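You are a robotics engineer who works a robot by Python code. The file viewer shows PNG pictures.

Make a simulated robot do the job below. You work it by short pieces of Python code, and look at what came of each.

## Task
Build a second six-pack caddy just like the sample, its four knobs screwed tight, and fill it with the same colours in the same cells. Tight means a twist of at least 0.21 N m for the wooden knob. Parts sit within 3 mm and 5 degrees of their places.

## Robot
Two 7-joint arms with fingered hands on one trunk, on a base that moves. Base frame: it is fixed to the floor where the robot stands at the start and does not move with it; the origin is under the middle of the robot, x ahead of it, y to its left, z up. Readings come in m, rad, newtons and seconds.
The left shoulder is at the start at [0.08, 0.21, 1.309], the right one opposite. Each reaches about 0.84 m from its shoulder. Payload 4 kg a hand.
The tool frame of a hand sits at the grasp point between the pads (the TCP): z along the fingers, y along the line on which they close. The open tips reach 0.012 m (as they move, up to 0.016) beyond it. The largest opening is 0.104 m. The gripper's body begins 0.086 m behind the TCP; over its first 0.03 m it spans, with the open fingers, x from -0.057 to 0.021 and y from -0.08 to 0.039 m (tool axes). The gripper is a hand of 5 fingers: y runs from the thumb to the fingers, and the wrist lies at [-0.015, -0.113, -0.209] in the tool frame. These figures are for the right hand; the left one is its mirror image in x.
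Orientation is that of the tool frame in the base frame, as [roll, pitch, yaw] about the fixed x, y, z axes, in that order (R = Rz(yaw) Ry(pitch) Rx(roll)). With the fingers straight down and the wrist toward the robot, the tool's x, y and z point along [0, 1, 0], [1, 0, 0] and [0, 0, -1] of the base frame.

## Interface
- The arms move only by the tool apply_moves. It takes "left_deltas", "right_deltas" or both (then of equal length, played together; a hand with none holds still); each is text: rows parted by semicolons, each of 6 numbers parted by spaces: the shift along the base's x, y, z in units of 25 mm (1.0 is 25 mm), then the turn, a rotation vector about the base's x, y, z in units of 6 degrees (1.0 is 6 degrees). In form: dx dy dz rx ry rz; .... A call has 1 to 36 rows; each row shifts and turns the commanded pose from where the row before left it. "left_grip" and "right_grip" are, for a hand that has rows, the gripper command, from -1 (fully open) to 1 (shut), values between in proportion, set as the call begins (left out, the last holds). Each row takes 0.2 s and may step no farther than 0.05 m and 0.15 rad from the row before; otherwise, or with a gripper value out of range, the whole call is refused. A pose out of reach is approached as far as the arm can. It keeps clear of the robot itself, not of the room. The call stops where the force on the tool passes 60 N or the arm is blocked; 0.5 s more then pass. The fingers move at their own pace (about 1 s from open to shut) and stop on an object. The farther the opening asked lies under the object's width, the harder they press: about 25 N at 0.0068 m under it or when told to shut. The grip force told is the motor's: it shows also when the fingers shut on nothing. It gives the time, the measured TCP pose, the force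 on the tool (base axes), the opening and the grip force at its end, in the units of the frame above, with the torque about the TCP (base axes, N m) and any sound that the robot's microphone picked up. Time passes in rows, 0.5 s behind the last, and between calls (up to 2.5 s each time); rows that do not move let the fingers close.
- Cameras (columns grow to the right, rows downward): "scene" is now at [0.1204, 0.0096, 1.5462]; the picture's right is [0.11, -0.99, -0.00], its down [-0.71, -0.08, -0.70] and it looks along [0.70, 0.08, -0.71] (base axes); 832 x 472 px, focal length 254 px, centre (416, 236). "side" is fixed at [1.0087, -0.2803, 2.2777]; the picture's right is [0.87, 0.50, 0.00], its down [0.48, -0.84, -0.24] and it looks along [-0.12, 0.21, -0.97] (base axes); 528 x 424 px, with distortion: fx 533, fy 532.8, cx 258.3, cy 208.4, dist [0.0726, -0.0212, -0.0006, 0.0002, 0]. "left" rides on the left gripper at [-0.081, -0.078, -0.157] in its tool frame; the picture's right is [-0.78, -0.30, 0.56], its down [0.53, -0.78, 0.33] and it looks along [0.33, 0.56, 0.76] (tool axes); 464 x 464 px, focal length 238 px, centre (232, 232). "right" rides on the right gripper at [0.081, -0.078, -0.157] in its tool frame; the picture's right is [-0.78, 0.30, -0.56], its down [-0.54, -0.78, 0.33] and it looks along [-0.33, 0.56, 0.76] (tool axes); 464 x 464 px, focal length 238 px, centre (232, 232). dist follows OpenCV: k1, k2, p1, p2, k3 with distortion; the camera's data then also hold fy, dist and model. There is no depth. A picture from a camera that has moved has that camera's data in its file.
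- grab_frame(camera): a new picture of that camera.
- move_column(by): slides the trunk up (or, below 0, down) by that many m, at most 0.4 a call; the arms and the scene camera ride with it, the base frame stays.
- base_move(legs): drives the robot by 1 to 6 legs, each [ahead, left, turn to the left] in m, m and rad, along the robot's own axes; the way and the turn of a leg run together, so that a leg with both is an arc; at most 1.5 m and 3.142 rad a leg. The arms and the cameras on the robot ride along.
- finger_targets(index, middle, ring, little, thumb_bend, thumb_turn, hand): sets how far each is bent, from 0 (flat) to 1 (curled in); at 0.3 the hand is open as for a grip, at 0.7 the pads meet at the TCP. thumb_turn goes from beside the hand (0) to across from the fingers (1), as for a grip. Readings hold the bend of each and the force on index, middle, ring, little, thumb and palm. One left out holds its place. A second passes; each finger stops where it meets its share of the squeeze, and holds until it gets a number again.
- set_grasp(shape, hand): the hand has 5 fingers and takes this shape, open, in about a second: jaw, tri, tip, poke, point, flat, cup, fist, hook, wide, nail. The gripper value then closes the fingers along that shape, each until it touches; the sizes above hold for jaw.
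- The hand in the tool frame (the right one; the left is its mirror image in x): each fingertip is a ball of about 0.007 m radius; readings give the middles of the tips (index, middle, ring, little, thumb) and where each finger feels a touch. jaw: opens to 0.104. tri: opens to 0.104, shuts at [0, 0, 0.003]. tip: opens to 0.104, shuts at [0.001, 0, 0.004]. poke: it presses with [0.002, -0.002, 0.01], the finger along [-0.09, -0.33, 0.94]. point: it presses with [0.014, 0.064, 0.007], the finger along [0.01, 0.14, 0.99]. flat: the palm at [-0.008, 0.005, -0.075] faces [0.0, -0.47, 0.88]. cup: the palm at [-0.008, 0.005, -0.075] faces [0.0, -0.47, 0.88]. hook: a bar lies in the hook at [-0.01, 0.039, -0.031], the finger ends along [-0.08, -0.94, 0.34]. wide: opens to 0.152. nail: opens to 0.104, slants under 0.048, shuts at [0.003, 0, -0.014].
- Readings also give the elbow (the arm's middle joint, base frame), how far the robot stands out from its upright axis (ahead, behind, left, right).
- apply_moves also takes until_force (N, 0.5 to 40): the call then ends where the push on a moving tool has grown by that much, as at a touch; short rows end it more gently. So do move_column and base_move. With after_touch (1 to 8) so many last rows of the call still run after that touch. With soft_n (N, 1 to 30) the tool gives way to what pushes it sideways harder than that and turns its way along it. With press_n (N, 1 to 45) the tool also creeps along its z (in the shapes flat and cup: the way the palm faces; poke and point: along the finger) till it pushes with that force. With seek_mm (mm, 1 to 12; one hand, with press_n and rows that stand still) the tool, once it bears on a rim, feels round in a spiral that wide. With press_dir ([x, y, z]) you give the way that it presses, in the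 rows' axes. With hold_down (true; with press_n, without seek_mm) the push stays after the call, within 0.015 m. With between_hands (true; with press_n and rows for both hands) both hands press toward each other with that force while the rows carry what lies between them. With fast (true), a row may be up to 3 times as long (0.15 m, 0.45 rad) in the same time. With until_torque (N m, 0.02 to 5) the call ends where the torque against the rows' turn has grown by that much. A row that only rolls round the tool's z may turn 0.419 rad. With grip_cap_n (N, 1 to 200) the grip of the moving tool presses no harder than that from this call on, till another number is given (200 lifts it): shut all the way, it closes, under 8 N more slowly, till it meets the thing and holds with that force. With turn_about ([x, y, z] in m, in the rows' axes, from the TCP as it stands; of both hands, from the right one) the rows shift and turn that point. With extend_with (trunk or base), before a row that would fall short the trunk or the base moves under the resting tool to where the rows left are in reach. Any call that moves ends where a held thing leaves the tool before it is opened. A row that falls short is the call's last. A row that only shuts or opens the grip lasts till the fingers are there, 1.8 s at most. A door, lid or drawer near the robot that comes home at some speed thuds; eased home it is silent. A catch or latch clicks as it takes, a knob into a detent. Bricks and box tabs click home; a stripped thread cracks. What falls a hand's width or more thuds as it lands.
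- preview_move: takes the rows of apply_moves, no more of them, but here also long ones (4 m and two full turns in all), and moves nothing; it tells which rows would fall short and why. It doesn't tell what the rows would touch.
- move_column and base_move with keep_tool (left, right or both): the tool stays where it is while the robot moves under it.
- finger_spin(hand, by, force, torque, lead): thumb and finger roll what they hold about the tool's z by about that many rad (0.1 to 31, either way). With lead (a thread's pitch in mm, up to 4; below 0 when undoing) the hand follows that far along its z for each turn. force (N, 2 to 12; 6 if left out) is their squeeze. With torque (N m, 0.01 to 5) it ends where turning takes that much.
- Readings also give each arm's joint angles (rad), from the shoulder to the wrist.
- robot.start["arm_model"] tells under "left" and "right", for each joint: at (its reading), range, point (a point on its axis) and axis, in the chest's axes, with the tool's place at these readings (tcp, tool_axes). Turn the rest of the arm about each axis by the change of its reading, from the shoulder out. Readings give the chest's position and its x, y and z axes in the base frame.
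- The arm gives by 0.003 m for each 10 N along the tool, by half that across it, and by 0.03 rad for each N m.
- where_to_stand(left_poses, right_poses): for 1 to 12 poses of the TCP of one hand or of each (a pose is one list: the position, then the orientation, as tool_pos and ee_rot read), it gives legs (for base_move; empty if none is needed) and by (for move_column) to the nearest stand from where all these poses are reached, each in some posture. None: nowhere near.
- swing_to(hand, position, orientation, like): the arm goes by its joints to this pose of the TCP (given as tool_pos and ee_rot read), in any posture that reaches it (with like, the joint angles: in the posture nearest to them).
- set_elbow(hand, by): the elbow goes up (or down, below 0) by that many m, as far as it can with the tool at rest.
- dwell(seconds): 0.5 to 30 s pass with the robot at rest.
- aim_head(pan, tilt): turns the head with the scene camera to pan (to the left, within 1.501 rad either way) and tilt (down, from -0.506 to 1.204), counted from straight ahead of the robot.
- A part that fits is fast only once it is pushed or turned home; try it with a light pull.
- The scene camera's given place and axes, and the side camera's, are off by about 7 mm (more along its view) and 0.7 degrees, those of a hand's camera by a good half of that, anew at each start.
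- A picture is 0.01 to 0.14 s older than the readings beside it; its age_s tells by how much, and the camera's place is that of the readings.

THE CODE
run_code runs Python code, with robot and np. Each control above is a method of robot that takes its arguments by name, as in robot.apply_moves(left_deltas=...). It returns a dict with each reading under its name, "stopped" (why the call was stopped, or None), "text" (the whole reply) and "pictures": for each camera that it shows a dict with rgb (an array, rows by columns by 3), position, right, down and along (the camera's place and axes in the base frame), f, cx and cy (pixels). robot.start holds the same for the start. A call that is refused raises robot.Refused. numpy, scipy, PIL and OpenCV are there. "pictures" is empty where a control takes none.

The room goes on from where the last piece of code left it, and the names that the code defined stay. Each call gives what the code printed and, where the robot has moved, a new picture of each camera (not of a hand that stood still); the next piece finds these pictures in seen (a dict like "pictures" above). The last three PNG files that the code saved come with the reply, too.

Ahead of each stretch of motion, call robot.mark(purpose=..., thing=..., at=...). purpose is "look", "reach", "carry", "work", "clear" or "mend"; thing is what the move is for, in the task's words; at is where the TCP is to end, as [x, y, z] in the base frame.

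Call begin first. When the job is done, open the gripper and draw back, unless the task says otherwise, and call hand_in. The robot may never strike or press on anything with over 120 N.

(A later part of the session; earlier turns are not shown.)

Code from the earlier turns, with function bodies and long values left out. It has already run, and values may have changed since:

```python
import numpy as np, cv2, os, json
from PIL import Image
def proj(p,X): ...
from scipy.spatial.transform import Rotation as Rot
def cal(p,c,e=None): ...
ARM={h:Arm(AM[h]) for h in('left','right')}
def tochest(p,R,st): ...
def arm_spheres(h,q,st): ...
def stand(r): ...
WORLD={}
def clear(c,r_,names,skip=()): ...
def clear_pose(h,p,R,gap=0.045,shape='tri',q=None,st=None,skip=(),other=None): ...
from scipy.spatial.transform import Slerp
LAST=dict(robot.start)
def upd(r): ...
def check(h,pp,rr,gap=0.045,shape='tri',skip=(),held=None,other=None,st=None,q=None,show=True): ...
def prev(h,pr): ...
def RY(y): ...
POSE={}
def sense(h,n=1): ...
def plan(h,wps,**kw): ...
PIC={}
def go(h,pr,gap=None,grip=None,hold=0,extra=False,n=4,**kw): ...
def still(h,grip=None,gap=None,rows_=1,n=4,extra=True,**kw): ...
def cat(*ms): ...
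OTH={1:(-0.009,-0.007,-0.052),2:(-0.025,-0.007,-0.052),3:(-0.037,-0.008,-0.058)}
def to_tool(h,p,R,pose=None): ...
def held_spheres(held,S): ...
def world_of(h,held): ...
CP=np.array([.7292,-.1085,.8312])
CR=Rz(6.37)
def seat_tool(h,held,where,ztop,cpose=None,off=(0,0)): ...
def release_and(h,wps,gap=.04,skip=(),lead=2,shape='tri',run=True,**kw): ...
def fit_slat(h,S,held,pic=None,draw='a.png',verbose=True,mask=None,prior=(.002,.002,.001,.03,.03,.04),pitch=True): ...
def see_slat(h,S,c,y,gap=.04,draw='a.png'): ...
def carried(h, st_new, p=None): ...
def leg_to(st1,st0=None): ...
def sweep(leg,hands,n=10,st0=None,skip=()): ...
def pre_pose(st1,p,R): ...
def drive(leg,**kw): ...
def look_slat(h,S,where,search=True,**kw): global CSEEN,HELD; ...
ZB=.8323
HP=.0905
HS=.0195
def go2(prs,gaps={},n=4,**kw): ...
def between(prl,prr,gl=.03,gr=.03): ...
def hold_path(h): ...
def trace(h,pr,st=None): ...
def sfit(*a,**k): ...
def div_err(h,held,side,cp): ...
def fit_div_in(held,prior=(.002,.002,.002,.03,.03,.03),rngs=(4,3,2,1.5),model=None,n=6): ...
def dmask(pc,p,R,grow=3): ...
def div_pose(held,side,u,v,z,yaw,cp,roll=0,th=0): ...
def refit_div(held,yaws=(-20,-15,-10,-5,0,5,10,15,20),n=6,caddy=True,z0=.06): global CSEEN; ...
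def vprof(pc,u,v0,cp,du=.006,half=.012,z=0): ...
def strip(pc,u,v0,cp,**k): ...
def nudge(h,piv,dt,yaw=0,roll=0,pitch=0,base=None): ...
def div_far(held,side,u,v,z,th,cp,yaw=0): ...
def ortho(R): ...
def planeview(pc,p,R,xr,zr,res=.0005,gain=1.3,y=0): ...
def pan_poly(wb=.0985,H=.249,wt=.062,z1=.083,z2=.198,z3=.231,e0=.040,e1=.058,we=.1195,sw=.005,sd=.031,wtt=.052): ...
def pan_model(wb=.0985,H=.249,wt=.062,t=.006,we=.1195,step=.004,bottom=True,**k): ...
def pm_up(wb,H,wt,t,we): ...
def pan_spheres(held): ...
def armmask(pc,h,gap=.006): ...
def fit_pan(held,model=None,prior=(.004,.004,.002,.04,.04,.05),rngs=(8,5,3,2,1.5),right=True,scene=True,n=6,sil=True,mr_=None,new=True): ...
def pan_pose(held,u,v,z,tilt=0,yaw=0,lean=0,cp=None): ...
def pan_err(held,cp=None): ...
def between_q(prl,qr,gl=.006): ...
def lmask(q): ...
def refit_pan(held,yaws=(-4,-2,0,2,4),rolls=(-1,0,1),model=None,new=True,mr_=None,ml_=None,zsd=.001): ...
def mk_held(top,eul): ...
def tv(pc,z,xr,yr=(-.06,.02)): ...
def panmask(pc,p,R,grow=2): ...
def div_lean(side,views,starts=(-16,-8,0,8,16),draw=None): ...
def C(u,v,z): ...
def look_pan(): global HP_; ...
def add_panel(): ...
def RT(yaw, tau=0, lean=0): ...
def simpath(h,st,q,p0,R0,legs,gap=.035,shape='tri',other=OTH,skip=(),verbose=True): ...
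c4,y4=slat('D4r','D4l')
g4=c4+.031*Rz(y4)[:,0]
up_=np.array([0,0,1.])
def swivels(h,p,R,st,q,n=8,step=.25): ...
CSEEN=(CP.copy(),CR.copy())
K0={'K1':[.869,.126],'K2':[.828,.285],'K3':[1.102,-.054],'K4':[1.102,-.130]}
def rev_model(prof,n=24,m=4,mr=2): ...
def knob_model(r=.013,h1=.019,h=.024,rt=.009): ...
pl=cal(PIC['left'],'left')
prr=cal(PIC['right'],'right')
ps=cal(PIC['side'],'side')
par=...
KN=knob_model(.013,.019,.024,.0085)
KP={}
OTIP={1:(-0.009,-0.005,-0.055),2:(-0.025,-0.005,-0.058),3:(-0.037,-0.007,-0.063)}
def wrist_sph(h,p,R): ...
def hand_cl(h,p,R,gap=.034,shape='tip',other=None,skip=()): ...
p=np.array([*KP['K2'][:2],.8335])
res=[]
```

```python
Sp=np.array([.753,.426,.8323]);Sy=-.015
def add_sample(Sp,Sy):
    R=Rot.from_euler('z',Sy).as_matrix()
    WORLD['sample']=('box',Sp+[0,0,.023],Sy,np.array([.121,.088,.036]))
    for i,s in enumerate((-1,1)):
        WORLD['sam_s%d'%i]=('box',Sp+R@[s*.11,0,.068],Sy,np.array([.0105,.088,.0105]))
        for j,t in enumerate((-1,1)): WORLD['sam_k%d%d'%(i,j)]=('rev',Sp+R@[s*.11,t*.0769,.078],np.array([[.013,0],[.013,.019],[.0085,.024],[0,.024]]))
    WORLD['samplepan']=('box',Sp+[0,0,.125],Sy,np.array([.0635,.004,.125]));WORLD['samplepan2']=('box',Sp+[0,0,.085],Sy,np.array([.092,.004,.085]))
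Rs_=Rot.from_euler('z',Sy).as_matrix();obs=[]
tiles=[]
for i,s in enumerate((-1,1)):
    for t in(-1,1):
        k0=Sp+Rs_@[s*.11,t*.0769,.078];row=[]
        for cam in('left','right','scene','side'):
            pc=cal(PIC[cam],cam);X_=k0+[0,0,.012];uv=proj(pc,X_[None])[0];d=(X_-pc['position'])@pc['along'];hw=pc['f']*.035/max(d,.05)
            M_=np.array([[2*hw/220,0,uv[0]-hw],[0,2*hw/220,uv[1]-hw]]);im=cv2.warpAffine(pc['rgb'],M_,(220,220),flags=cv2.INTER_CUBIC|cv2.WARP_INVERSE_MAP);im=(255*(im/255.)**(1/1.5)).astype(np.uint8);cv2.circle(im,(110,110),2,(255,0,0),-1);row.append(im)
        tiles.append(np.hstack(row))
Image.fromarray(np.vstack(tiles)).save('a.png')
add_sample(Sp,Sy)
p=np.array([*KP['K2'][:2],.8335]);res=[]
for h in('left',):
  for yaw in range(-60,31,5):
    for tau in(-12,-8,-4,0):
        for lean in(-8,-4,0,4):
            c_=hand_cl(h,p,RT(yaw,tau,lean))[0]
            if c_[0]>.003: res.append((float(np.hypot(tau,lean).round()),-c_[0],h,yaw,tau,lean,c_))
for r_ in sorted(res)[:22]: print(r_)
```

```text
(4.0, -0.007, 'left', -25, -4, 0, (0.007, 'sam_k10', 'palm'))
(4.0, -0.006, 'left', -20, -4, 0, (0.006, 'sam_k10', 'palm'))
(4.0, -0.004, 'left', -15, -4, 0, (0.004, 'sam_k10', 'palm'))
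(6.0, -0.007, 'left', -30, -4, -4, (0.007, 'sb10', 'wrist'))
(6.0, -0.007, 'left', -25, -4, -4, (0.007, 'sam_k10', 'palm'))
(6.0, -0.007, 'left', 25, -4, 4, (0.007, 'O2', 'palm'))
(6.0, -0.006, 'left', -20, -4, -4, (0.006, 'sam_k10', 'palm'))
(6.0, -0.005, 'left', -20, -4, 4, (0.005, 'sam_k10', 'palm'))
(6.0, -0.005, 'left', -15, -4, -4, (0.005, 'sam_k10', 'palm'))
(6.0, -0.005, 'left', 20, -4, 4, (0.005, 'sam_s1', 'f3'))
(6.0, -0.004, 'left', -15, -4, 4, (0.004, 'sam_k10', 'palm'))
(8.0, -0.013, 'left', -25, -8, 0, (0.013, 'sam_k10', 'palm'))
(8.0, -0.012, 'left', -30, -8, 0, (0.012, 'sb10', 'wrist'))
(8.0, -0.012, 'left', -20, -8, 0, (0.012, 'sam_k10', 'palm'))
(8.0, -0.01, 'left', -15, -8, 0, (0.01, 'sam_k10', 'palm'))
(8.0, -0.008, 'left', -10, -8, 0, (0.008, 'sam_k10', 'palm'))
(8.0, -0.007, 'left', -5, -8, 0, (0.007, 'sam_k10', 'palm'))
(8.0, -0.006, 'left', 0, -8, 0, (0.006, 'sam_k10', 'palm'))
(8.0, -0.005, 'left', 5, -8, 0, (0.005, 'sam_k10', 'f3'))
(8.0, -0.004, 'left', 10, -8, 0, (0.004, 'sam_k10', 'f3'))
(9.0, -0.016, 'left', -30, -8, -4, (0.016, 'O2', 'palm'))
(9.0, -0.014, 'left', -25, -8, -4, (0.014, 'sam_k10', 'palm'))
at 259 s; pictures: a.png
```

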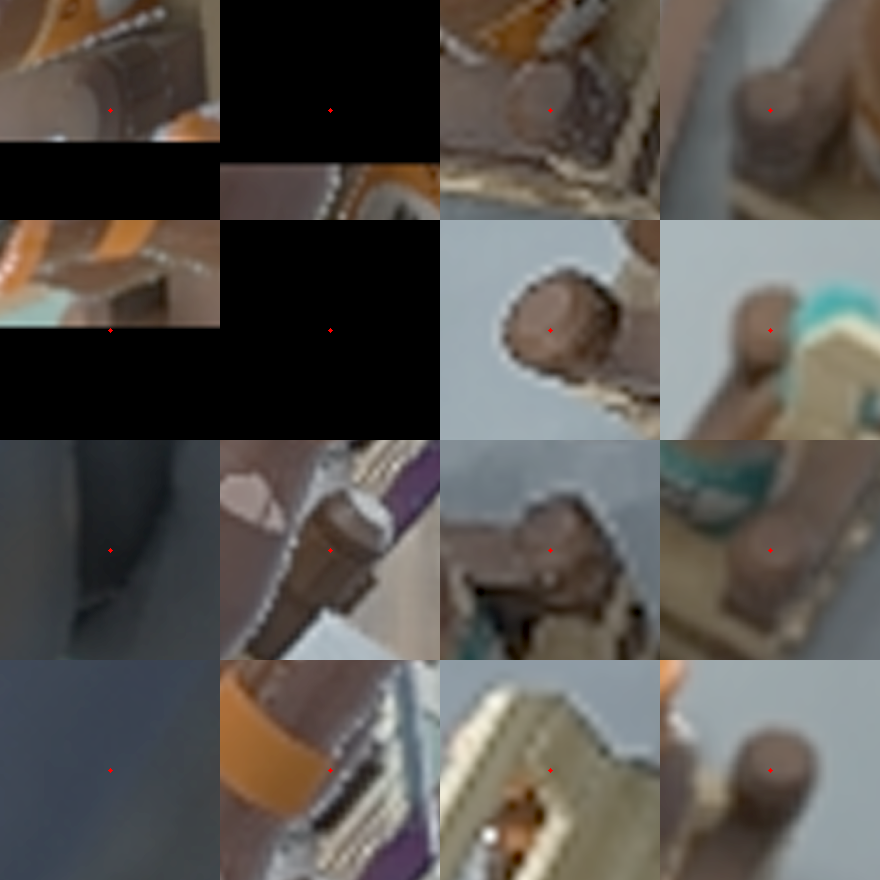

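```python
ql=np.array(LAST['left_joint angles']);qr=np.array(LAST['right_joint angles'])
K=lambda k,z=.8335:np.array([*KP[k][:2],z])
ZK=.078+.0135
G4=np.array([g4[0],g4[1],.8365]);Rp4=RT(y4-90,10,2);Rs4=RT(-84,10);RK2=RT(-27,-7,-3)
for st in([.25,.10,.1,1.42],[.27,.12,.2,1.42],[.25,.14,.1,1.40],[.22,.10,.1,1.42],[.28,.14,.3,1.42],[.28,.10,0,1.42]):
    print(st);pl0=carried('left',st,POSE['left']);pr0=carried('right',st,(C(.05,-.19,.16),RT(60)))
    simpath('left',st,ql,*pl0,[('out',[([.57,.36,1.05],RT(12,8)),(G4+[-.01,-.01,.13],Rp4),(G4+.04*up_,Rp4)]),('pick',[(G4,Rp4)]),('carry',[(G4+[-.015,0,.10],Rp4),([.535,.33,1.04],RT(-15,10)),([.63,.17,1.06],RT(-60,10)),(C(.031,.14,.16),Rs4),(C(.031,.11,.115),Rs4)]),('seat',[(C(.031,.11,.074),Rs4)]),
      ('toK2',[(C(.035,.14,.20),RT(-70,5)),(K('K2',1.05)+[-.02,-.02,0],RK2),(K('K2',.95),RK2),(K('K2'),RK2)]),('post',[(K('K2',1.04),RK2),(C(-.06,.16,.21),RT(-30)),(C(-.0769,.11,.15),RT(-30)),(C(-.0769,.11,ZK),RT(-30))])],skip=('sl2','Pnl'))
    simpath('right',st,np.array([0.4,0.3,0,1.2,0.6,-1.6,-1.4]),*pr0,[('toK1',[(C(-.12,-.05,.2),RT(40)),(C(-.06,.15,.2),RT(40)),(K('K1',.95),RT(40)),(K('K1'),RT(40))]),('post',[(K('K1',.98),RT(40)),(C(-.06,.16,.2),RT(40)),(C(-.12,-.0,.18),RT(40)),(C(-.0769,-.11,.15),RT(45)),(C(-.0769,-.11,ZK),RT(45))])],shape='tip',other=OTIP,skip=('Pnr',))
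```

```text
9 -0.22  0.05  0.91 -0.36 -0.98] el [ 0.56 -0.04  1.22]
  post       err 0.000 marg [0.12, 4.0] path (0.007, 'sl6', 'f0', 31) end [(0.007, 'sl6', 'f0'), (0.022, 'sl4', 'f0')] q [ 0.72  0.16  0.12  1.38  0.62 -1.52 -1.55] el [ 0.37 -0.12  1.12]
[0.27, 0.12, 0.2, 1.42]
  out        err 0.000 marg [0.34, 4.0] path (0.01, 'sam_s0', 'f0', 14) end [(0.01, 'sam_s0', 'f0'), (0.018, 'sample', 'f1')] q [-0.22 -0.38  0.43  1.61  0.61 -0.66 -0.43] el [0.18 0.34 1.15]
  pick       err 0.000 marg [0.77, 2.0] path (0.01, 'sam_s0', 'f0', 1) end [(0.01, 'sample', 'f0'), (0.016, 'sam_s0', 'f0')] q [-0.26 -0.34  0.44  1.44  0.7  -0.55 -0.53] el [0.19 0.34 1.14]
  carry      err 0.000 marg [0.05, 4.0] path (0.011, 'sample', 'f0', 1) end [(0.014, 'pan1', 'f0'), (0.014, 'pan2', 'f0')] q [-0.63  1.06  0.2   0.08  0.55 -1.06 -1.34] el [0.53 0.23 1.26]
  seat       err 0.078 marg [0.02, 4.0] path (0.014, 'pan0', 'f0', 2) end [(0.014, 'pan0', 'f0'), (0.015, 'pan1', 'f0')] q [-0.61  1.07  0.22  0.05  0.56 -0.97 -1.41] el [0.54 0.24 1.26]
  toK2       err 0.016 marg [0.02, 4.0] path (0.01, 'sb10', 'wrist', 26) end [(0.01, 'sb10', 'wrist'), (0.013, 'sam_k10', 'palm')] q [-0.35  0.59  0.3   0.54  0.15 -0.57 -0.77] el [0.45 0.31 1.16]
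  post       err 0.000 marg [0.57, 4.0] path (0.014, 'sam_k10', 'palm', 1) end [(0.02, 'pan1', 'f1'), (0.02, 'pan2', 'f1')] q [-1.07  0.31  0.04  1.2  -0.25 -0.91  0.4 ] el [0.35 0.28 1.13]
  toK1       err 0.000 marg [0.19, 6.0] path (-0.032, 'pan5', 'palm', 1) end [(0.014, 'rack', 'f0'), (0.018, 'pan5', 'fore')] q [ 0.08  0.57 -0.42  0.56  0.65 -0.53 -0.62] el [ 0.53 -0.06  1.16]
  post       err 0.000 marg [0.24, 6.0] path (0.007, 'sl6', 'f0', 31) end [(0.007, 'sl6', 'f0'), (0.022, 'sl4', 'f0')] q [ 0.79  0.15  0.33  1.4   0.59 -1.62 -1.69] el [ 0.41 -0.08  1.12]
[0.25, 0.14, 0.1, 1.4]
  out        err 0.000 marg [0.28, 4.0] path (0.01, 'sam_s0', 'f0', 15) end [(0.01, 'sam_s0', 'f0'), (0.018, 'sample', 'f1')] q [-0.18 -0.44  0.4   1.7   0.52 -0.66 -0.27] el [0.16 0.36 1.14]
  pick       err 0.000 marg [0.72, 2.0] path (0.01, 'sam_s0', 'f0', 1) end [(0.01, 'sample', 'f0'), (0.016, 'sam_s0', 'f0')] q [-0.21 -0.4   0.41  1.55  0.58 -0.55 -0.34] el [0.17 0.36 1.13]
  carry      err 0.000 marg [0.16, 4.0] path (0.011, 'sample', 'f0', 1) end [(0.014, 'pan1', 'f0'), (0.014, 'pan2', 'f0')] q [-0.57  1.04  0.21  0.19  0.52 -1.11 -1.26] el [0.53 0.24 1.23]
  seat       err 0.062 marg [0.02, 4.0] path (0.014, 'pan0', 'f0', 2) end [(0.014, 'pan0', 'f0'), (0.015, 'pan1', 'f0')] q [-0.55  1.07  0.23  0.05  0.53 -1.01 -1.34] el [0.53 0.24 1.24]
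  toK2       err 0.080 marg [0.02, 4.0] path (0.01, 'sb10', 'wrist', 26) end [(0.01, 'sb10', 'wrist'), (0.013, 'sam_k10', 'palm')] q [-0.31  0.56  0.31  0.67  0.1  -0.64 -0.68] el [0.44 0.32 1.14]
  post       err 0.000 marg [0.65, 6.0] path (0.014, 'sam_k10', 'palm', 1) end [(0.02, 'pan1', 'f1'), (0.02, 'pan2', 'f1')] q [-1.01  0.35  0.05  1.22 -0.26 -0.97  0.41] el [0.36 0.29 1.11]
  toK1       err 0.000 marg [0.16, 6.0] path (-0.02, 'pan4', 'palm', 1) end [(0.014, 'rack', 'f0'), (0.025, 'pan5', 'fore')] q [-0.06  0.71 -0.26  0.4   0.68 -0.55 -0.77] el [ 0.53 -0.04  1.16]
  post       err 0.000 marg [0.23, 6.0] path (0.007, 'sl6', 'f0', 31) end [(0.007, 'sl6', 'f0'), (0.022, 'sl4', 'f0')] q [ 0.73  0.26  0.22  1.33  0.59 -1.63 -1.6 ] el [ 0.4  -0.09  1.11]
[0.22, 0.1, 0.1, 1.42]
  out        err 0.000 marg [0.41, 4.0] path (0.01, 'O1', 'f0', 1) end [(0.01, 'sam_s0', 'f0'), (0.018, 'sample', 'f1')] q [-0.05 -0.24  0.47  1.52  0.62 -0.76 -0.54] el [0.19 0.3  1.13]
  pick       err 0.000 marg [0.92, 2.0] path (0.01, 'sam_s0', 'f0', 1) end [(0.01, 'sample', 'f0'), (0.016, 'sam_s0', 'f0')] q [-0.06 -0.2   0.49  1.36  0.69 -0.65 -0.66] el [0.2  0.3  1.13]
  carry      err 0.121 marg [0.02, 4.0] path (0.011, 'sample', 'f0', 1) end [(0.014, 'pan1', 'f0'), (0.014, 'pan2', 'f0')] q [-0.46  1.13  0.16  0.05  0.58 -1.08 -1.39] el [0.52 0.22 1.27]
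  seat       err 0.135 marg [0.02, 4.0] path (0.014, 'pan0', 'f0', 2) end [(0.014, 'pan0', 'f0'), (0.015, 'pan1', 'f0')] q [-0.44  1.13  0.18  0.05  0.59 -0.99 -1.46] el [0.52 0.23 1.28]
  toK2       err 0.124 marg [0.02, 4.0] path (0.011, 'sb10', 'wrist', 26) end [(0.011, 'sb10', 'wrist'), (0.013, 'sam_k10', 'palm')] q [-0.13  0.75  0.25  0.28  0.23 -0.48 -0.88] el [0.47 0.31 1.19]
  post       err 0.000 marg [0.33, 4.0] path (0.014, 'sam_k10', 'palm', 1) end [(0.02, 'pan1', 'f1'), (0.02, 'pan2', 'f1')] q [-0.84  0.32 -0.    1.19 -0.17 -0.89  0.29] el [0.33 0.27 1.13]
  toK1       err 0.111 marg [0.02, 4.0] path (0.012, 'pan5', 'palm', 1) end [(0.014, 'rack', 'f0'), (0.042, 'pan5', 'fore')] q [-0.19  0.96 -0.12  0.05  0.8  -0.36 -0.97] el [ 0.54 -0.04  1.23]
  post       err 0.092 marg [0.02, 4.0] path (0.007, 'sl6', 'f0', 31) end [(0.007, 'sl6', 'f0'), (0.022, 'sl4', 'f0')] q [ 0.66  0.24  0.13  1.29  0.61 -1.48 -1.51] el [ 0.36 -0.13  1.12]
[0.28, 0.14, 0.3, 1.42]
  out        err 0.000 marg [0.37, 4.0] path (0.01, 'sam_s0', 'f0', 13) end [(0.01, 'sam_s0', 'f0'), (0.018, 'sample', 'f1')] q [-0.27 -0.36  0.31  1.61  0.5  -0.64 -0.32] el [0.17 0.35 1.15]
  pick       err 0.000 marg [0.79, 2.0] path (0.01, 'sam_s0', 'f0', 1) end [(0.01, 'sample', 'f0'), (0.016, 'sam_s0', 'f0')] q [-0.31 -0.33  0.33  1.45  0.58 -0.52 -0.41] el [0.18 0.36 1.14]
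  carry      err 0.076 marg [0.02, 4.0] path (0.011, 'sample', 'f0', 1) end [(0.014, 'pan1', 'f0'), (0.014, 'pan2', 'f0')] q [-0.75  1.15  0.09  0.05  0.66 -1.01 -1.33] el [0.53 0.25 1.28]
  seat       err 0.139 marg [0.02, 4.0] path (0.014, 'pan0', 'f0', 2) end [(0.014, 'pan0', 'f0'), (0.015, 'pan1', 'f0')] q [-0.74  1.14  0.11  0.05  0.67 -0.94 -1.4 ] el [0.53 0.25 1.28]
  toK2       err 0.113 marg [0.02, 4.0] path (0.01, 'sb10', 'wrist', 26) end [(0.01, 'sb10', 'wrist'), (0.013, 'sam_k10', 'palm')] q [-0.43  0.66  0.12  0.43  0.19 -0.51 -0.64] el [0.46 0.34 1.17]
  post       err 0.000 marg [0.46, 4.0] path (0.014, 'sam_k10', 'palm', 1) end [(0.02, 'pan1', 'f1'), (0.02, 'pan2', 'f1')] q [-1.08  0.4  -0.13  1.09 -0.23 -0.9   0.47] el [0.36 0.3  1.14]
  toK1       err 0.000 marg [0.09, 6.0] path (-0.03, 'pan5', 'palm', 3) end [(0.014, 'rack', 'f0'), (0.022, 'pan5', 'fore')] q [ 0.31  0.42 -0.42  0.78  0.59 -0.61 -0.66] el [ 0.52 -0.05  1.14]
  post       err 0.000 marg [0.14, 6.0] path (0.007, 'sl6', 'f0', 31) end [(0.007, 'sl6', 'f0'), (0.022, 'sl4', 'f0')] q [ 0.92  0.19  0.46  1.37  0.54 -1.71 -1.82] el [ 0.45 -0.05  1.12]
[0.28, 0.1, 0, 1.42]
  out        err 0.000 marg [0.25, 4.0] path (0.01, 'sam_s0', 'f0', 18) end [(0.01, 'sam_s0', 'f0'), (0.018, 'sample', 'f1')] q [-0.37 -0.63  0.63  1.63  0.85 -0.51 -0.4 ] el [0.18 0.37 1.19]
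  pick       err 0.000 marg [0.53, 2.0] path (0.01, 'sam_s0', 'f0', 1) end [(0.01, 'sample', 'f0'), (0.016, 'sam_s0', 'f0')] q [-0.44 -0.59  0.63  1.47  0.96 -0.39 -0.51] el [0.19 0.38 1.18]
  carry      err 0.000 marg [0.22, 6.0] path (0.011, 'sample', 'f0', 1) end [(0.014, 'pan1', 'f0'), (0.014, 'pan2', 'f0')] q [-0.74  0.78  0.87  0.75  0.1  -1.37 -1.38] el [0.5  0.16 1.2 ]
  seat       err 0.000 marg [0.53, 4.0] path (0.014, 'pan0', 'f0', 2) end [(0.014, 'pan0', 'f0'), (0.015, 'pan1', 'f0')] q [-0.67  0.79  0.87  0.56  0.09 -1.23 -1.44] el [0.51 0.17 1.2 ]
  toK2       err 0.000 marg [0.49, 6.0] path (0.013, 'sam_k10', 'palm', 26) end [(0.013, 'sam_k10', 'palm'), (0.013, 'sb10', 'wrist')] q [-0.52  0.5   1.1   0.86  0.03 -0.71 -1.15] el [0.47 0.23 1.15]
  post       err 0.000 marg [0.08, 1.0] path (0.014, 'sam_k10', 'palm', 1) end [(0.02, 'pan1', 'f1'), (0.02, 'pan2', 'f1')] q [-1.79  0.21  1.06  1.43 -0.35 -0.91  0.28] el [0.33 0.26 1.12]
  toK1       err 0.000 marg [0.09, 4.0] path (-0.001, 'pan4', 'f2', 1) end [(0.014, 'rack', 'f0'), (0.019, 'pan5', 'fore')] q [-0.31  0.82 -0.36  0.12  0.89 -0.38 -0.8 ] el [ 0.56 -0.05  1.2 ]
  post       err 0.000 marg [0.22, 4.0] path (0.007, 'sl6', 'f0', 31) end [(0.007, 'sl6', 'f0'), (0.022, 'sl4', 'f0')] q [ 0.65  0.12  0.08  1.42  0.63 -1.51 -1.54] el [ 0.37 -0.12  1.12]
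at 259 s; pictures: none, as the robot has not moved
```

```python
def fastsim(h,st,q,poses,shape='tri',other=OTH,skip=(),gap=.035,arm=True):
    mg=9;em=0;cl=(9,)
    p0,R0=poses[0]
    q=ARM[h].ik(*tochest(p0,R0,st),q,None,n=60)[0]
    for p1,R1 in poses[1:]:
        n=max(2,int(np.ceil(max(np.linalg.norm(p1-p0)/.04,Rot.from_matrix(R1@R0.T).magnitude()/.2))));sl=Slerp([0,1],Rot.from_matrix([R0,R1]))
        for t in np.arange(1,n+1)/n:
            q,e,_=ARM[h].ik(*tochest(p0+t*(p1-p0),sl(t).as_matrix(),st),q,None,n=15);em=max(em,e);m_=np.minimum(q-ARM[h].rng[:,0],ARM[h].rng[:,1]-q);m_[3]=min(m_[3],(q[3]-.2));mg=min(mg,m_.min())
            if arm: c_,r_,n_=arm_spheres(h,q,st);cl=min(cl,clear(c_,r_,n_,skip)[0])
        p0,R0=p1,R1
    return round(float(em),3),round(float(mg),2),cl,np.round(q,2)
def stand_eval(st,tau=6):
    Rp4=RT(y4-90,tau,2);Rs4=RT(-84,tau)
    L=[(np.array([.57,.36,1.05]),RT(12,tau)),(G4+[-.01,-.01,.13],Rp4),(G4,Rp4),(G4+[-.015,0,.10],Rp4),(np.array([.55,.33,1.04]),RT(-15,tau)),(np.array([.65,.17,1.05]),RT(-60,tau)),(C(.033,.11,.125),Rs4),(C(.033,.11,.074),Rs4),(C(.035,.14,.20),RT(-70,5)),(K('K2',1.05),RK2),(K('K2'),RK2),(K('K2',1.04),RK2),(C(-.06,.16,.21),RT(-45)),(C(-.0769,.11,ZK),RT(-45))]
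    Rr=[(C(-.1,-.1,.2),RT(45)),(C(-.1,.1,.2),RT(40)),(K('K1',.97),RT(40)),(K('K1'),RT(40)),(K('K1',.98),RT(40)),(C(-.08,.14,.2),RT(40)),(C(-.12,-.0,.18),RT(40)),(C(-.0769,-.11,.15),RT(45)),(C(-.0769,-.11,ZK),RT(45))]
    return fastsim('left',st,np.array([-.3,-.1,.1,1.9,0,-1.2,.3]),L),fastsim('right',st,np.array([0.5,0.1,0,1.4,0.6,-1.5,-1.4]),Rr)
import time as _t;t0=_t.time();res=[]
for x in(.26,.29,.32):
  for y in(.10,.15,.20):
    for th in(-.1,0,.12):
        st=[x,y,th,1.40];a,b=stand_eval(st);res.append((min(a[1],b[1]) if max(a[0],b[0])<.01 else -1,st,a,b))
for r_ in sorted(res,key=lambda x:-x[0])[:10]: print(r_)
print(_t.time()-t0)
```

```text
(0.17, [0.29, 0.1, 0, 1.4], (0.0, 0.22, (0.012, 'sb10', 'wrist'), array([-1.56,  0.13,  0.82,  1.52, -0.06, -0.97, -0.05])), (0.0, 0.17, (0.01, 'pan5', 'fore'), array([ 0.64,  0.1 ,  0.1 ,  1.51,  0.63, -1.58, -1.51])))
(0.16, [0.26, 0.1, 0.12, 1.4], (0.0, 0.17, (0.011, 'sb10', 'wrist'), array([-0.97,  0.24,  0.16,  1.36,  0.03, -0.96, -0.1 ])), (0.0, 0.16, (0.015, 'pan5', 'fore'), array([ 0.71,  0.14,  0.19,  1.47,  0.62, -1.6 , -1.54])))
(0.12, [0.29, 0.1, 0.12, 1.4], (0.0, 0.25, (0.011, 'sb10', 'wrist'), array([-1.18,  0.18,  0.32,  1.44, -0.02, -0.96, -0.05])), (0.0, 0.12, (0.007, 'pan5', 'fore'), array([ 0.71,  0.07,  0.25,  1.55,  0.63, -1.64, -1.58])))
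(0.09, [0.26, 0.15, 0, 1.4], (0.0, 0.21, (0.011, 'sb10', 'wrist'), array([-1.2 ,  0.31,  0.45,  1.31, -0.11, -0.94, -0.02])), (0.0, 0.09, (0.025, 'pan5', 'fore'), array([ 0.7 ,  0.29,  0.11,  1.3 ,  0.61, -1.6 , -1.58])))
(0.09, [0.29, 0.15, 0, 1.4], (0.0, 0.16, (0.011, 'sb10', 'wrist'), array([-1.52,  0.28,  0.77,  1.38, -0.18, -0.94, -0.01])), (0.0, 0.09, (0.02, 'pan5', 'fore'), array([ 0.7 ,  0.22,  0.18,  1.38,  0.6 , -1.65, -1.62])))
(0.09, [0.32, 0.1, 0.12, 1.4], (0.0, 0.2, (0.012, 'sb10', 'wrist'), array([-1.49,  0.12,  0.57,  1.51, -0.07, -0.97,  0.02])), (0.0, 0.09, (-0.002, 'pan5', 'fore'), array([ 0.75,  0.  ,  0.27,  1.61,  0.64, -1.67, -1.63])))
(0.07, [0.29, 0.2, -0.1, 1.4], (0.0, 0.12, (0.01, 'sb10', 'wrist'), array([-1.52,  0.38,  0.82,  1.29, -0.32, -0.92,  0.07])), (0.0, 0.07, (0.031, 'pan5', 'fore'), array([ 0.69,  0.38,  0.13,  1.19,  0.59, -1.64, -1.67])))
(0.04, [0.29, 0.15, 0.12, 1.4], (0.0, 0.2, (0.01, 'sb10', 'wrist'), array([-1.24,  0.31,  0.32,  1.29, -0.12, -0.94,  0.04])), (0.0, 0.04, (0.016, 'pan5', 'fore'), array([ 0.94,  0.2 ,  0.12,  1.41,  0.62, -1.69, -1.67])))
(0.04, [0.29, 0.2, 0, 1.4], (0.0, 0.15, (0.01, 'sb10', 'wrist'), array([-1.32,  0.39,  0.47,  1.21, -0.25, -0.92,  0.13])), (0.0, 0.04, (0.029, 'pan5', 'fore'), array([ 0.85,  0.35,  0.12,  1.22,  0.6 , -1.68, -1.71])))
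(0.03, [0.32, 0.2, -0.1, 1.4], (0.0, 0.03, (0.01, 'sb10', 'wrist'), array([-1.73,  0.37,  0.99,  1.35, -0.38, -0.92,  0.11])), (0.0, 0.03, (0.025, 'pan5', 'fore'), array([ 0.81,  0.31,  0.04,  1.27,  0.63, -1.68, -1.69])))
28.710570573806763
at 259 s; pictures: none, as the robot has not moved
```

```python
ST3=[.277,.11,.07,1.40];print(stand_eval(ST3))
pl_pre=pre_pose(ST3,np.array([.60,.31,1.05]),RT(12,6));pr_pre=pre_pose(ST3,C(-.105,-.09,.165),RT(45));print(pl_pre[0],pr_pre[0])
pR,RR_=POSE['right'];pL,RL_=POSE['left']
sl_=Slerp([0,1],Rot.from_matrix([RR_,pr_pre[1]]))
prr_,clr=release_and('right',[(pR+[.002,-.003,.035],RR_,.015),(pR+[-.005,-.06,.085],sl_(.25).as_matrix()),pr_pre],gap=.03,v=.035,w=.11,skip=('sl6',),blend=.02)
prl=plan('left',[(pL+[-.01,.02,.035],RL_),pl_pre],v=.02);check('left',*prl,gap=.03,other=OTH)
between(prl,prr_,.03,.03);prev('left',prl);prev('right',prr_)
leg=leg_to(ST3);print(leg)
_,qL=check('left',*prl,gap=.03,other=OTH,show=False);_,qR=check('right',*prr_,gap=.03,other=OTH,show=False)
sweep(leg,{'left':(*pl_pre,qL,.03,'tri',None),'right':(*pr_pre,qR,.03,'tri',None)})
print(clear_pose('left',np.array([.60,.31,1.05]),RT(12,6),.03,'tri',qL,ST3,(),OTH)[:2],clear_pose('right',C(-.105,-.09,.165),RT(45),.03,'tri',qR,ST3,(),OTH)[:2])
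```

```text
((0.0, 0.24, (0.011, 'sb10', 'wrist'), array([-1.19,  0.2 ,  0.38,  1.41, -0.04, -0.96, -0.06])), (0.0, 0.14, (0.014, 'pan5', 'fore'), array([ 0.69,  0.14,  0.18,  1.48,  0.62, -1.61, -1.56])))
[0.7201 0.1819 1.1104] [ 0.7228 -0.3391  1.0577]
rows 13 ikerr 0.000 marg 0.09 q_end [ 0.68  0.08  0.21  1.78  0.65 -1.83 -1.42] [(0.015, 'pan0', 'f0', 1), (0.016, 'pan1', 'f0', 2), (0.017, 'pan2', 'f0', 3), (0.02, 'pan3', 'f0', 3)]
rows 9 ikerr 0.000 marg 0.24 q_end [-0.2  -0.38  0.09  2.32 -0.05 -1.29  0.3 ] [(0.099, 'O2', 'f1', 1), (0.112, 'O1', 'th', 9), (0.122, 'pan5', 'th', 1), (0.127, 'pan4', 'th', 1)]
between arms 0.188
every row is in reach
every row is in reach
[-0.10388035030522866, 0.11075112990520057, 0.06410006845823686]
sweep {'left': (0.095, 'O1', 'th', np.float64(0.3)), 'right': (0.046, 'pan5', 'f1', np.float64(0.8))} ends [0.277 0.11  0.07  1.46 ]
[(0.071, 'O1', 'f0'), (0.076, 'sb00', 'f1')] [(0.05, 'pan4', 'f1'), (0.05, 'pan5', 'f1')]
at 259 s; pictures: scene, side
```

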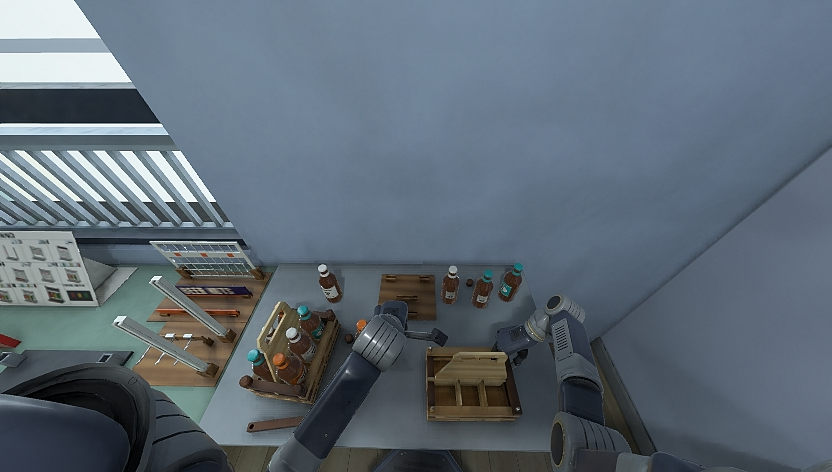

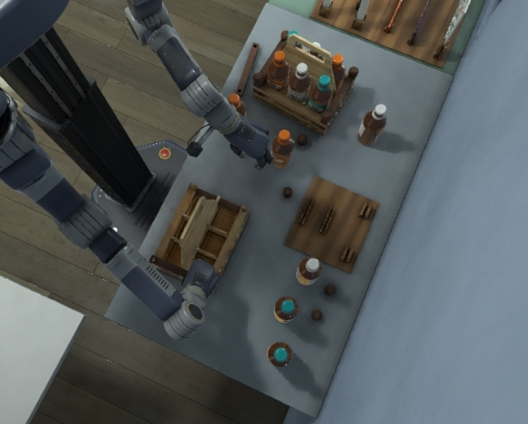

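```python
robot.mark(purpose='clear',thing='right top slat',at=list(pr_pre[0]))
r=go2({'left':prl,'right':prr_},gaps={'right':.03})
robot.mark(purpose='reach',thing='left top slat',at=list(G4))
r=drive(leg)
r=upd(robot.move_column(by=1.40-LAST['chest position'][2]));POSE.clear();print(r['stopped'],np.round(stand(r),3))
PIC['left']=sense('left',6);PIC['right']=sense('right',6);print(POSE['left'][0],POSE['right'][0])
```

```text
t 262.9 stop None left [0.7199 0.182  1.1095] yaw 8.18 z [ 0.0114 -0.1042 -0.9945] F [-0.3, -0.9, 0.0] T [-0.02, -0.03, 0.01] gap 0.0286 gf 0.0
  q [-0.194, -0.389, 0.093, 2.327, -0.037, -1.292, 0.291] elbow [0.3303, 0.2327, 1.1929] chest [0.3847, 0.0008, 1.4614] ff [0.0, 0.1, 0.1, 0.0, 0.0, 0.0] tips [[-0.0079, 0.0207, 0.0044], [0.008, 0.0208, 0.0052], [0.0255, -0.0067, -0.0553], [0.036, -0.0082, -0.0619], [0.0001, -0.0228, 0.0035]]
  cam-pose [0.7205 0.1816 1.1104] err mm [ 0.4 -0.3  0. ] rot [-0.0021  0.0012 -0.0011]
t 262.9 stop None right [ 0.723  -0.3403  1.0561] yaw 41.44 z [-0.0056 -0.0036 -1.    ] F [0.2, 1.2, -0.4] T [-0.01, 0.01, 0.0] gap 0.0297 gf 0.1
  q [0.679, 0.082, 0.209, 1.789, 0.648, -1.831, -1.424] elbow [0.4724, -0.2051, 1.1588] chest [0.3847, 0.0008, 1.4614] ff [0.0, 0.1, 0.0, 0.1, 0.0, 0.0] tips [[0.0079, 0.0215, 0.0047], [-0.0078, 0.0227, 0.0039], [-0.0251, -0.0071, -0.0551], [-0.0375, -0.0075, -0.0618], [-0.0004, -0.0233, 0.0027]]
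  cam-pose [ 0.7234 -0.3414  1.0561] err mm [ 0.7 -2.3 -1.6] rot [-0.0044  0.003   0.0031]
drive None [0.2732, 0.1113, 0.069] [0.276 0.112 0.068 1.462] t 264.9
None [0.278 0.111 0.068 1.4  ]
[0.6019 0.3123 1.0484] [ 0.6352 -0.2109  0.9964]
at 266 s; pictures: scene, right, left, side
```

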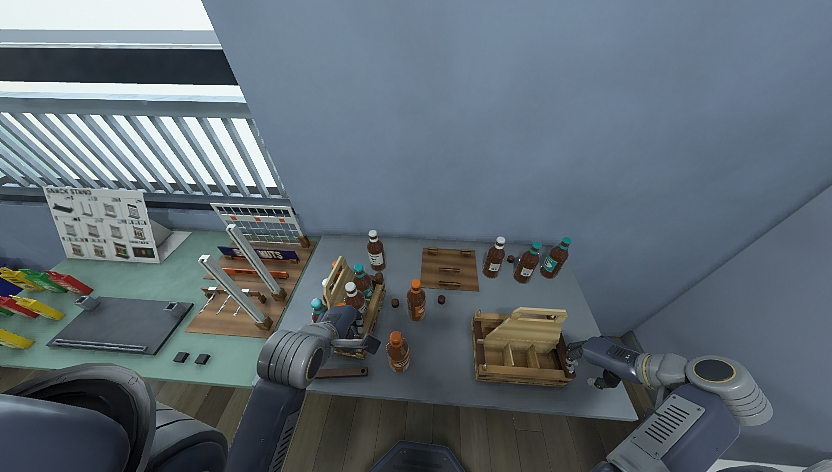

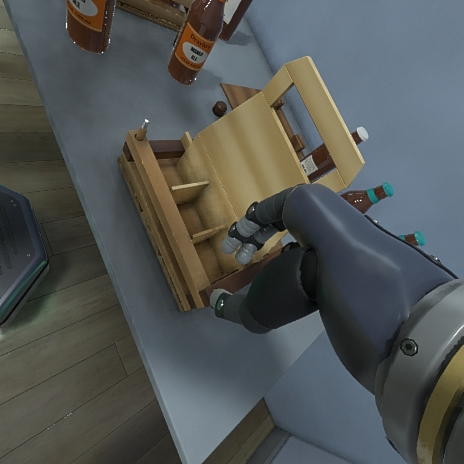

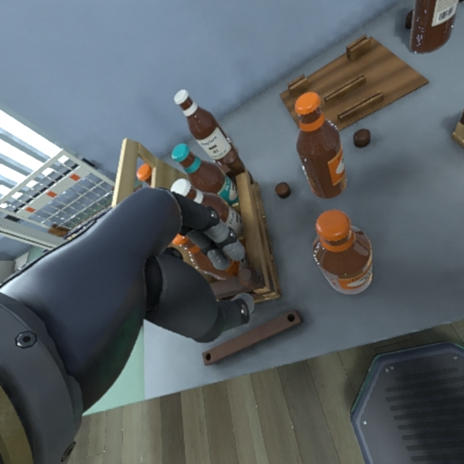

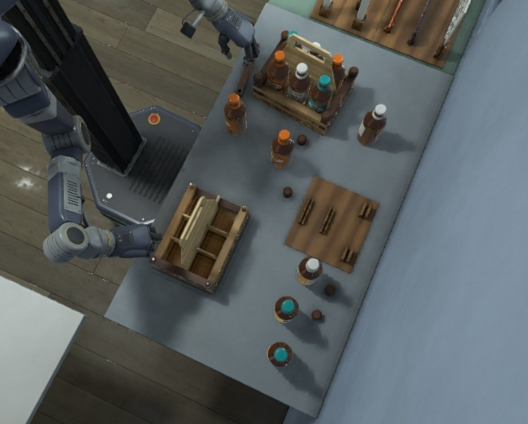

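```python
pS,RS=see_slat('left',.1538,c4,y4,gap=.028)
y4=float(np.degrees(np.arctan2(RS[1,0],RS[0,0])));G4=np.array([*(pS+.033*RS[:,0])[:2],.8362]);Rp4=RT(y4-90,6,3)
wps=[(G4+[-.005,-.06,.19],Rp4),(G4+[-.012,-.005,.125],Rp4),(G4+[-.004,0,.07],Rp4,.025),(G4+[0,0,.032],Rp4,.015)]
pr=plan('left',wps,v=.035,blend=.025)
cl,_=check('left',*pr,gap=.028,other=OTH);prev('left',pr)
if cl>.008:
    robot.mark(purpose='reach',thing='left top slat',at=list(G4))
    r=go('left',pr,extra=True)
    pS,RS=see_slat('left',.1538,pS,y4,gap=.028)
```

```text
fit n 167 med 0.13 d [-0.      0.0006 -0.0001  0.      0.      0.0005] sd [0.0003 0.0001 0.0006 0.001  0.001  0.0015]
[0.5768 0.4004 0.8392] [0.5774 0.4006 0.8393] [  0.0003   0.0006 102.7109]
rows 12 ikerr 0.000 marg 0.24 q_end [-0.27 -0.57  0.51  1.7   0.58 -0.54 -0.28] [(0.013, 'sam_s0', 'f0', 11), (0.017, 'sample', 'f1', 12), (0.035, 'sb01', 'f1', 11), (0.038, 'sam_k01', 'f1', 10)]
every row is in reach
t 268.8 stop None left [0.5678 0.4342 0.8687] yaw 12.63 z [ 0.0704 -0.0948 -0.993 ] F [0.1, -0.7, -1.5] T [0.01, 0.01, 0.03] gap 0.0286 gf 0.0
  q [-0.276, -0.574, 0.517, 1.709, 0.611, -0.546, -0.305] elbow [0.1655, 0.3527, 1.1579] chest [0.2774, 0.1118, 1.3996] ff [0.1, 0.0, 0.0, 0.1, 0.1, 0.0] tips [[-0.0079, 0.0207, 0.0044], [0.008, 0.0208, 0.0052], [0.0255, -0.0067, -0.0553], [0.036, -0.0082, -0.0619], [0.0001, -0.0228, 0.0035]]
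  cam-pose [0.5689 0.433  0.8684] yaw 12.59 err mm [-0.6  0.3  0.2] rot [-0.0044  0.     -0.0023]
fit n 134 med 0.10 d [-0.0011 -0.0001 -0.0007 -0.0001  0.      0.0003] sd [0.0002 0.0003 0.0007 0.001  0.001  0.0014]
[0.5772 0.3994 0.8385] [0.5768 0.4004 0.8392] [ -0.0052   0.0002 102.7283]
at 269 s; pictures: scene, left, side, a.png
```

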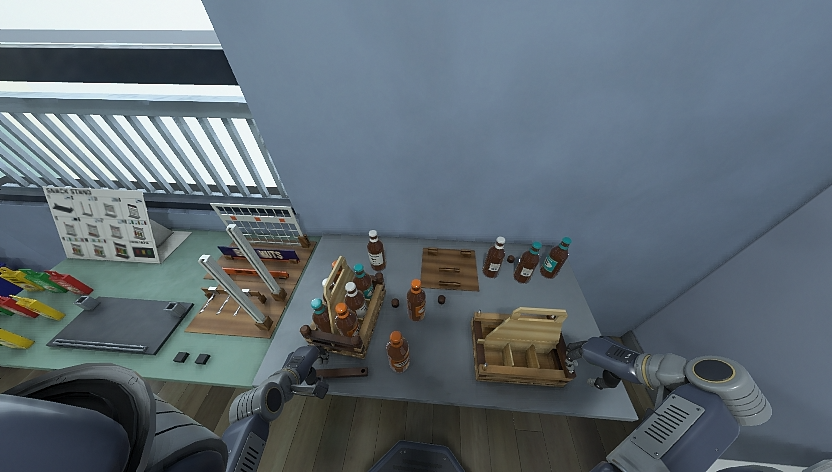

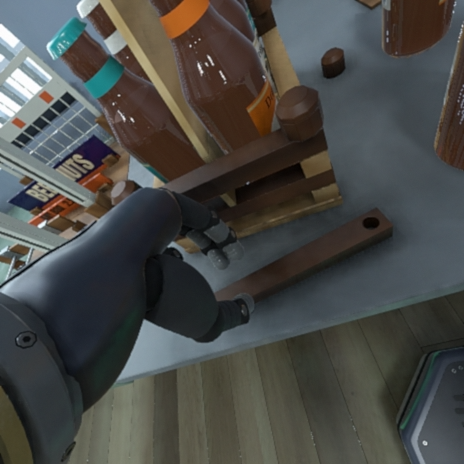

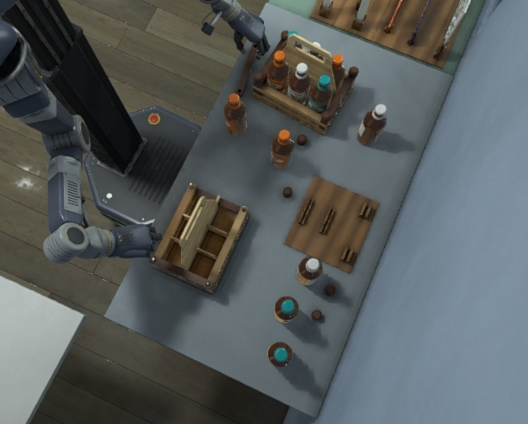

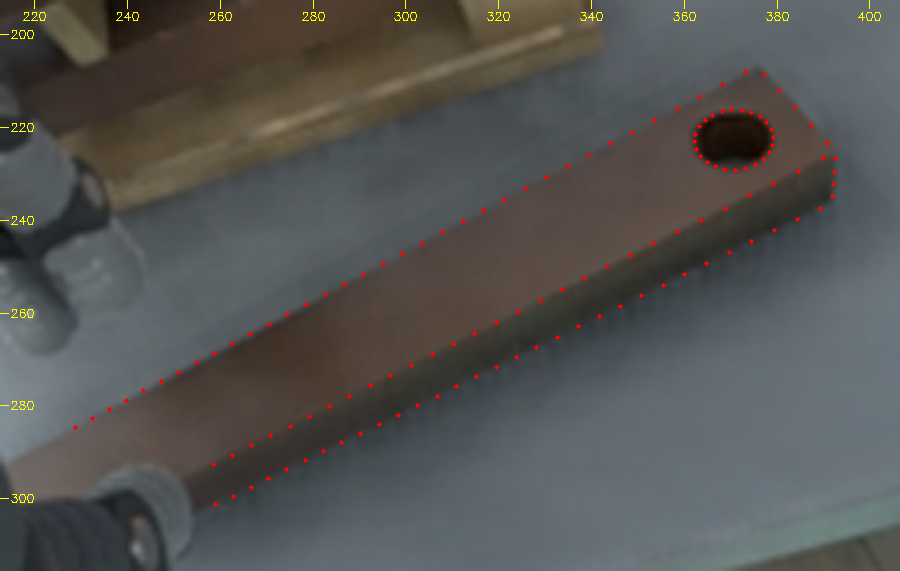

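```python
G4=np.array([*(pS+.033*RS[:,0])[:2],.8358])+[.0005,0,0]
robot.mark(purpose='reach',thing='left top slat',at=list(G4))
r=go('left',plan('left',[(G4,Rp4)],v=.005,acc=1),until_force=2.5)
if not r['stopped']:
    h0=to_tool('left',pS,RS);r=still('left',grip=1,grip_cap_n=16);print(LAST['left_touch'])
    HELD=fit_slat('left',.1538,h0,prior=(.003,.003,.001,.04,.01,.04),pitch=False)
    pw,Rw=world_of('left',HELD);print(pw,Rot.from_matrix(Rw).as_euler('xyz',True))
    p,R=POSE['left'];POSE['left']=(p,RT(-84,6));tp,tR=seat_tool('left',HELD,'left',HP+HS+.014,CSEEN,off=(0,.001));POSE['left']=(p,R)
    sl_=Slerp([0,1],Rot.from_matrix([R,tR]));print(tp,CR.T@(tp-CP))
    wps=[(p+[-.004,0,.05],R,.02),(p+[-.02,-.02,.15],R),([.57,.33,1.055],sl_(.25).as_matrix()),([.68,.17,1.055],sl_(.72).as_matrix()),(C(.035,.145,.175),tR),(tp+[0,0,.018],tR,.02),(tp,tR,.012)]
    pr=plan('left',wps,v=.035,w=.12,blend=.02)
    cl,_=check('left',*pr,gap=.016,held=held_spheres(HELD,.1538),other=OTH);between(pr,hold_path('right'),.016,.03);prev('left',pr);trace('left',pr)
```

```text
t 270.8 stop None left [0.5702 0.4322 0.8361] yaw 12.60 z [ 0.074  -0.093  -0.9929] F [0.6, 0.0, 0.4] T [0.03, -0.01, 0.01] gap 0.0286 gf 0.1
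  cam-pose [0.5703 0.4323 0.8336] yaw 12.68 err mm [-0.1  0.7 -2.2] rot [-0.0024  0.0021 -0.0007]
t 271.9 stop None left [0.5699 0.4323 0.8361] yaw 12.69 z [ 0.0709 -0.0916 -0.9933] F [0.1, -0.6, -0.2] T [-0.02, -0.01, 0.01] gap 0.0172 gf 15.8
  q [-0.309, -0.539, 0.506, 1.581, 0.641, -0.452, -0.347] elbow [0.1742, 0.3562, 1.1504] chest [0.2773, 0.1117, 1.3996] ff [4.2, 5.2, 0.0, 0.0, 9.4, 0.1] tips [[-0.0086, 0.0126, 0.0034], [0.0089, 0.0139, 0.0033], [0.0252, -0.0069, -0.0571], [0.0362, -0.0086, -0.0632], [-0.0004, -0.0175, 0.0025]]
  cam-pose [0.5699 0.4325 0.8337] yaw 12.69
[[-0.0089, 0.0079, 0.0027], [0.0087, 0.0082, 0.0024], None, None, [0.0008, -0.012, 0.0026]]
fit n 126 med 0.12 d [ 0.0017  0.0009 -0.0013 -0.0097 -0.0025  0.0191] sd [0.0002 0.0003 0.0006 0.0059 0.0071 0.0038]
held [-0.0321 -0.0013 -0.0002] [-177.8302    6.2993   -1.0272]
[0.5755 0.401  0.8372] [ -0.5398  -0.1694 103.7181]
[0.7517 0.0023 0.9527] [0.0319 0.109  0.1204]
rows 26 ikerr 0.000 marg 0.24 q_end [-0.67  0.74  0.42  0.77  0.41 -1.33 -1.27] [(0.005, 'pan1', 'held', 25), (0.011, 'Pfl', 'held', 26), (0.011, 'Pnl', 'held', 26), (0.011, 'pan0', 'held', 26)]
between arms 0.148
every row is in reach
0 [-0.31 -0.53  0.51  1.57  0.63 -0.45 -0.34] 0.0 [0.18 0.36 1.15]
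2 [-0.27 -0.56  0.5   1.67  0.6  -0.52 -0.31] 0.0 [0.17 0.35 1.15]
4 [-0.22 -0.62  0.49  1.86  0.55 -0.65 -0.24] 0.0 [0.15 0.34 1.16]
6 [-0.16 -0.69  0.48  2.11  0.5  -0.81 -0.15] 0.0 [0.14 0.34 1.18]
8 [-0.27 -0.67  0.52  2.26  0.55 -1.   -0.21] 0.0 [0.14 0.36 1.17]
10 [-0.42 -0.53  0.58  2.33  0.58 -1.22 -0.28] 0.0 [0.18 0.37 1.15]
12 [-0.58 -0.3   0.62  2.23  0.57 -1.39 -0.39] 0.0 [0.24 0.37 1.12]
14 [-0.67 -0.05  0.64  2.08  0.53 -1.55 -0.57] 0.0 [0.31 0.33 1.1 ]
16 [-0.69  0.19  0.62  1.89  0.49 -1.66 -0.76] 0.0 [0.37 0.29 1.1 ]
18 [-0.69  0.38  0.55  1.62  0.45 -1.66 -0.93] 0.0 [0.41 0.26 1.12]
20 [-0.67  0.57  0.47  1.28  0.42 -1.6  -1.09] 0.0 [0.46 0.24 1.14]
22 [-0.66  0.71  0.43  0.96  0.41 -1.49 -1.22] 0.0 [0.49 0.22 1.16]
24 [-0.67  0.74  0.42  0.82  0.4  -1.37 -1.24] 0.0 [0.49 0.21 1.17]
26 [-0.67  0.74  0.42  0.77  0.41 -1.33 -1.27] 0.0 [0.49 0.21 1.17]
at 272 s; pictures: scene, left, side, a.png
```

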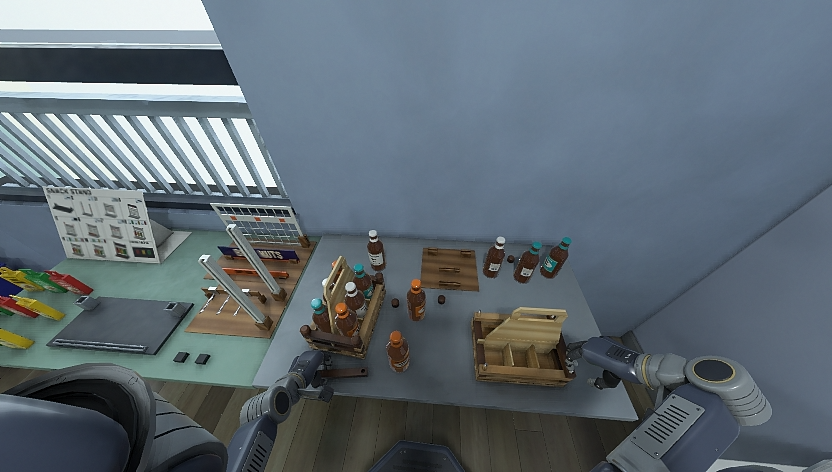

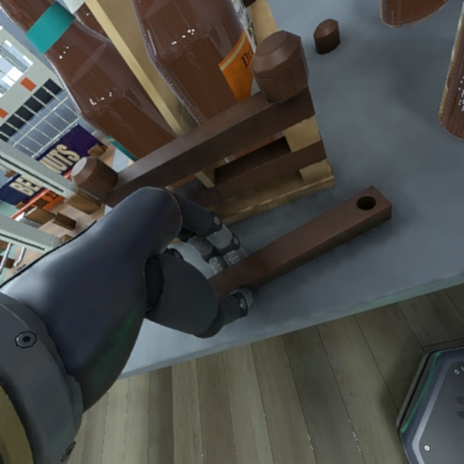

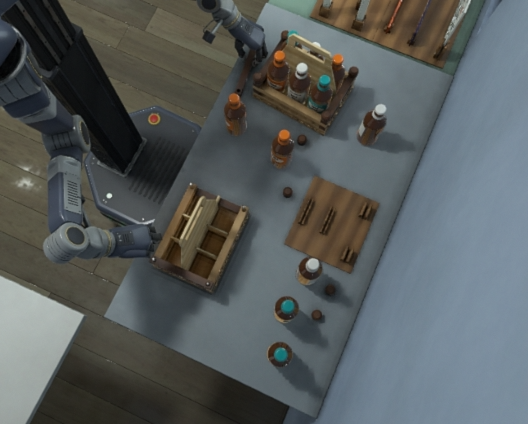

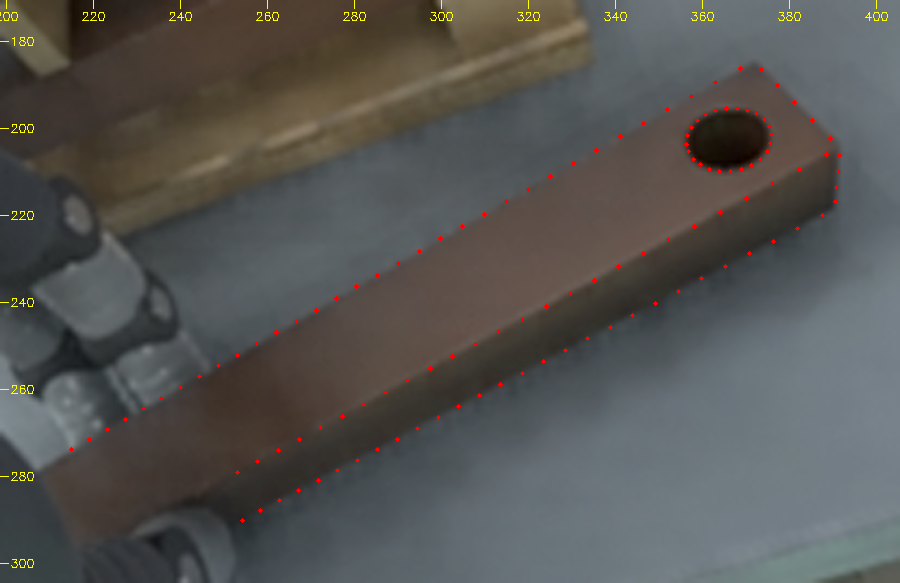

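```python
sk=[k for k in WORLD if k.startswith(('pan','P','sl','d','ear'))]
cl,_=check('left',*pr,gap=.016,held=held_spheres(HELD,.1538),other=OTH,skip=sk)
if cl>.012:
    robot.mark(purpose='carry',thing='left top slat',at=[tp[0],tp[1],ZB+.075])
    r=go('left',pr,extra=True)
    e=look_slat('left',.1538,'left',z0=.06)
```

```text
rows 26 ikerr 0.000 marg 0.24 q_end [-0.67  0.74  0.42  0.77  0.41 -1.33 -1.27] [(0.015, 'sample', 'f0', 1), (0.017, 'sam_s0', 'f0', 1), (0.031, 'O1', 'held', 14), (0.036, 'sam_k00', 'held', 4)]
t 278.1 stop None left [0.7516 0.0019 0.9561] yaw -85.13 z [-0.1057 -0.0542 -0.9929] F [0.9, 0.3, -0.3] T [-0.02, -0.03, 0.0] gap 0.0146 gf 16.2
  q [-0.668, 0.716, 0.4, 0.819, 0.433, -1.342, -1.248] elbow [0.4895, 0.2188, 1.1602] chest [0.2799, 0.1096, 1.4003] ff [6.3, 8.9, 0.0, 0.0, 15.2, 0.0] tips [[-0.0086, 0.0126, 0.0034], [0.0084, 0.0125, 0.0042], [0.0249, -0.0052, -0.0651], [0.0361, -0.0057, -0.0706], [-0.0011, -0.0163, 0.0022]]
  cam-pose [0.7503 0.0012 0.9543] yaw -84.91 err mm [-1.4 -1.1  1.6] rot [-0.0053  0.0008  0.0036]
held [-0.0326 -0.0004  0.0019] [-177.8057    7.6083   -0.6833]
[(128, [0.1, -1.8, -0.4]), (128, [0.1, -1.8, -0.3]), (128, [0.1, -1.7, -0.2]), (125, [0.2, -1.2, 0.1]), (124, [0.2, -1.1, 0.2])]
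caddy [ 0.7313 -0.1112  0.832 ] [-0.0141 -0.0314  6.3145] score 128
hole bottoms vs posts (u,v,height over base) mm [array([ -0.8,   1.3, 102.9]), array([ -0.9,  -0. , 106.2])] roll [-0.31 -1.25]
at 278 s; pictures: scene, left, side, a.png, b.png
```

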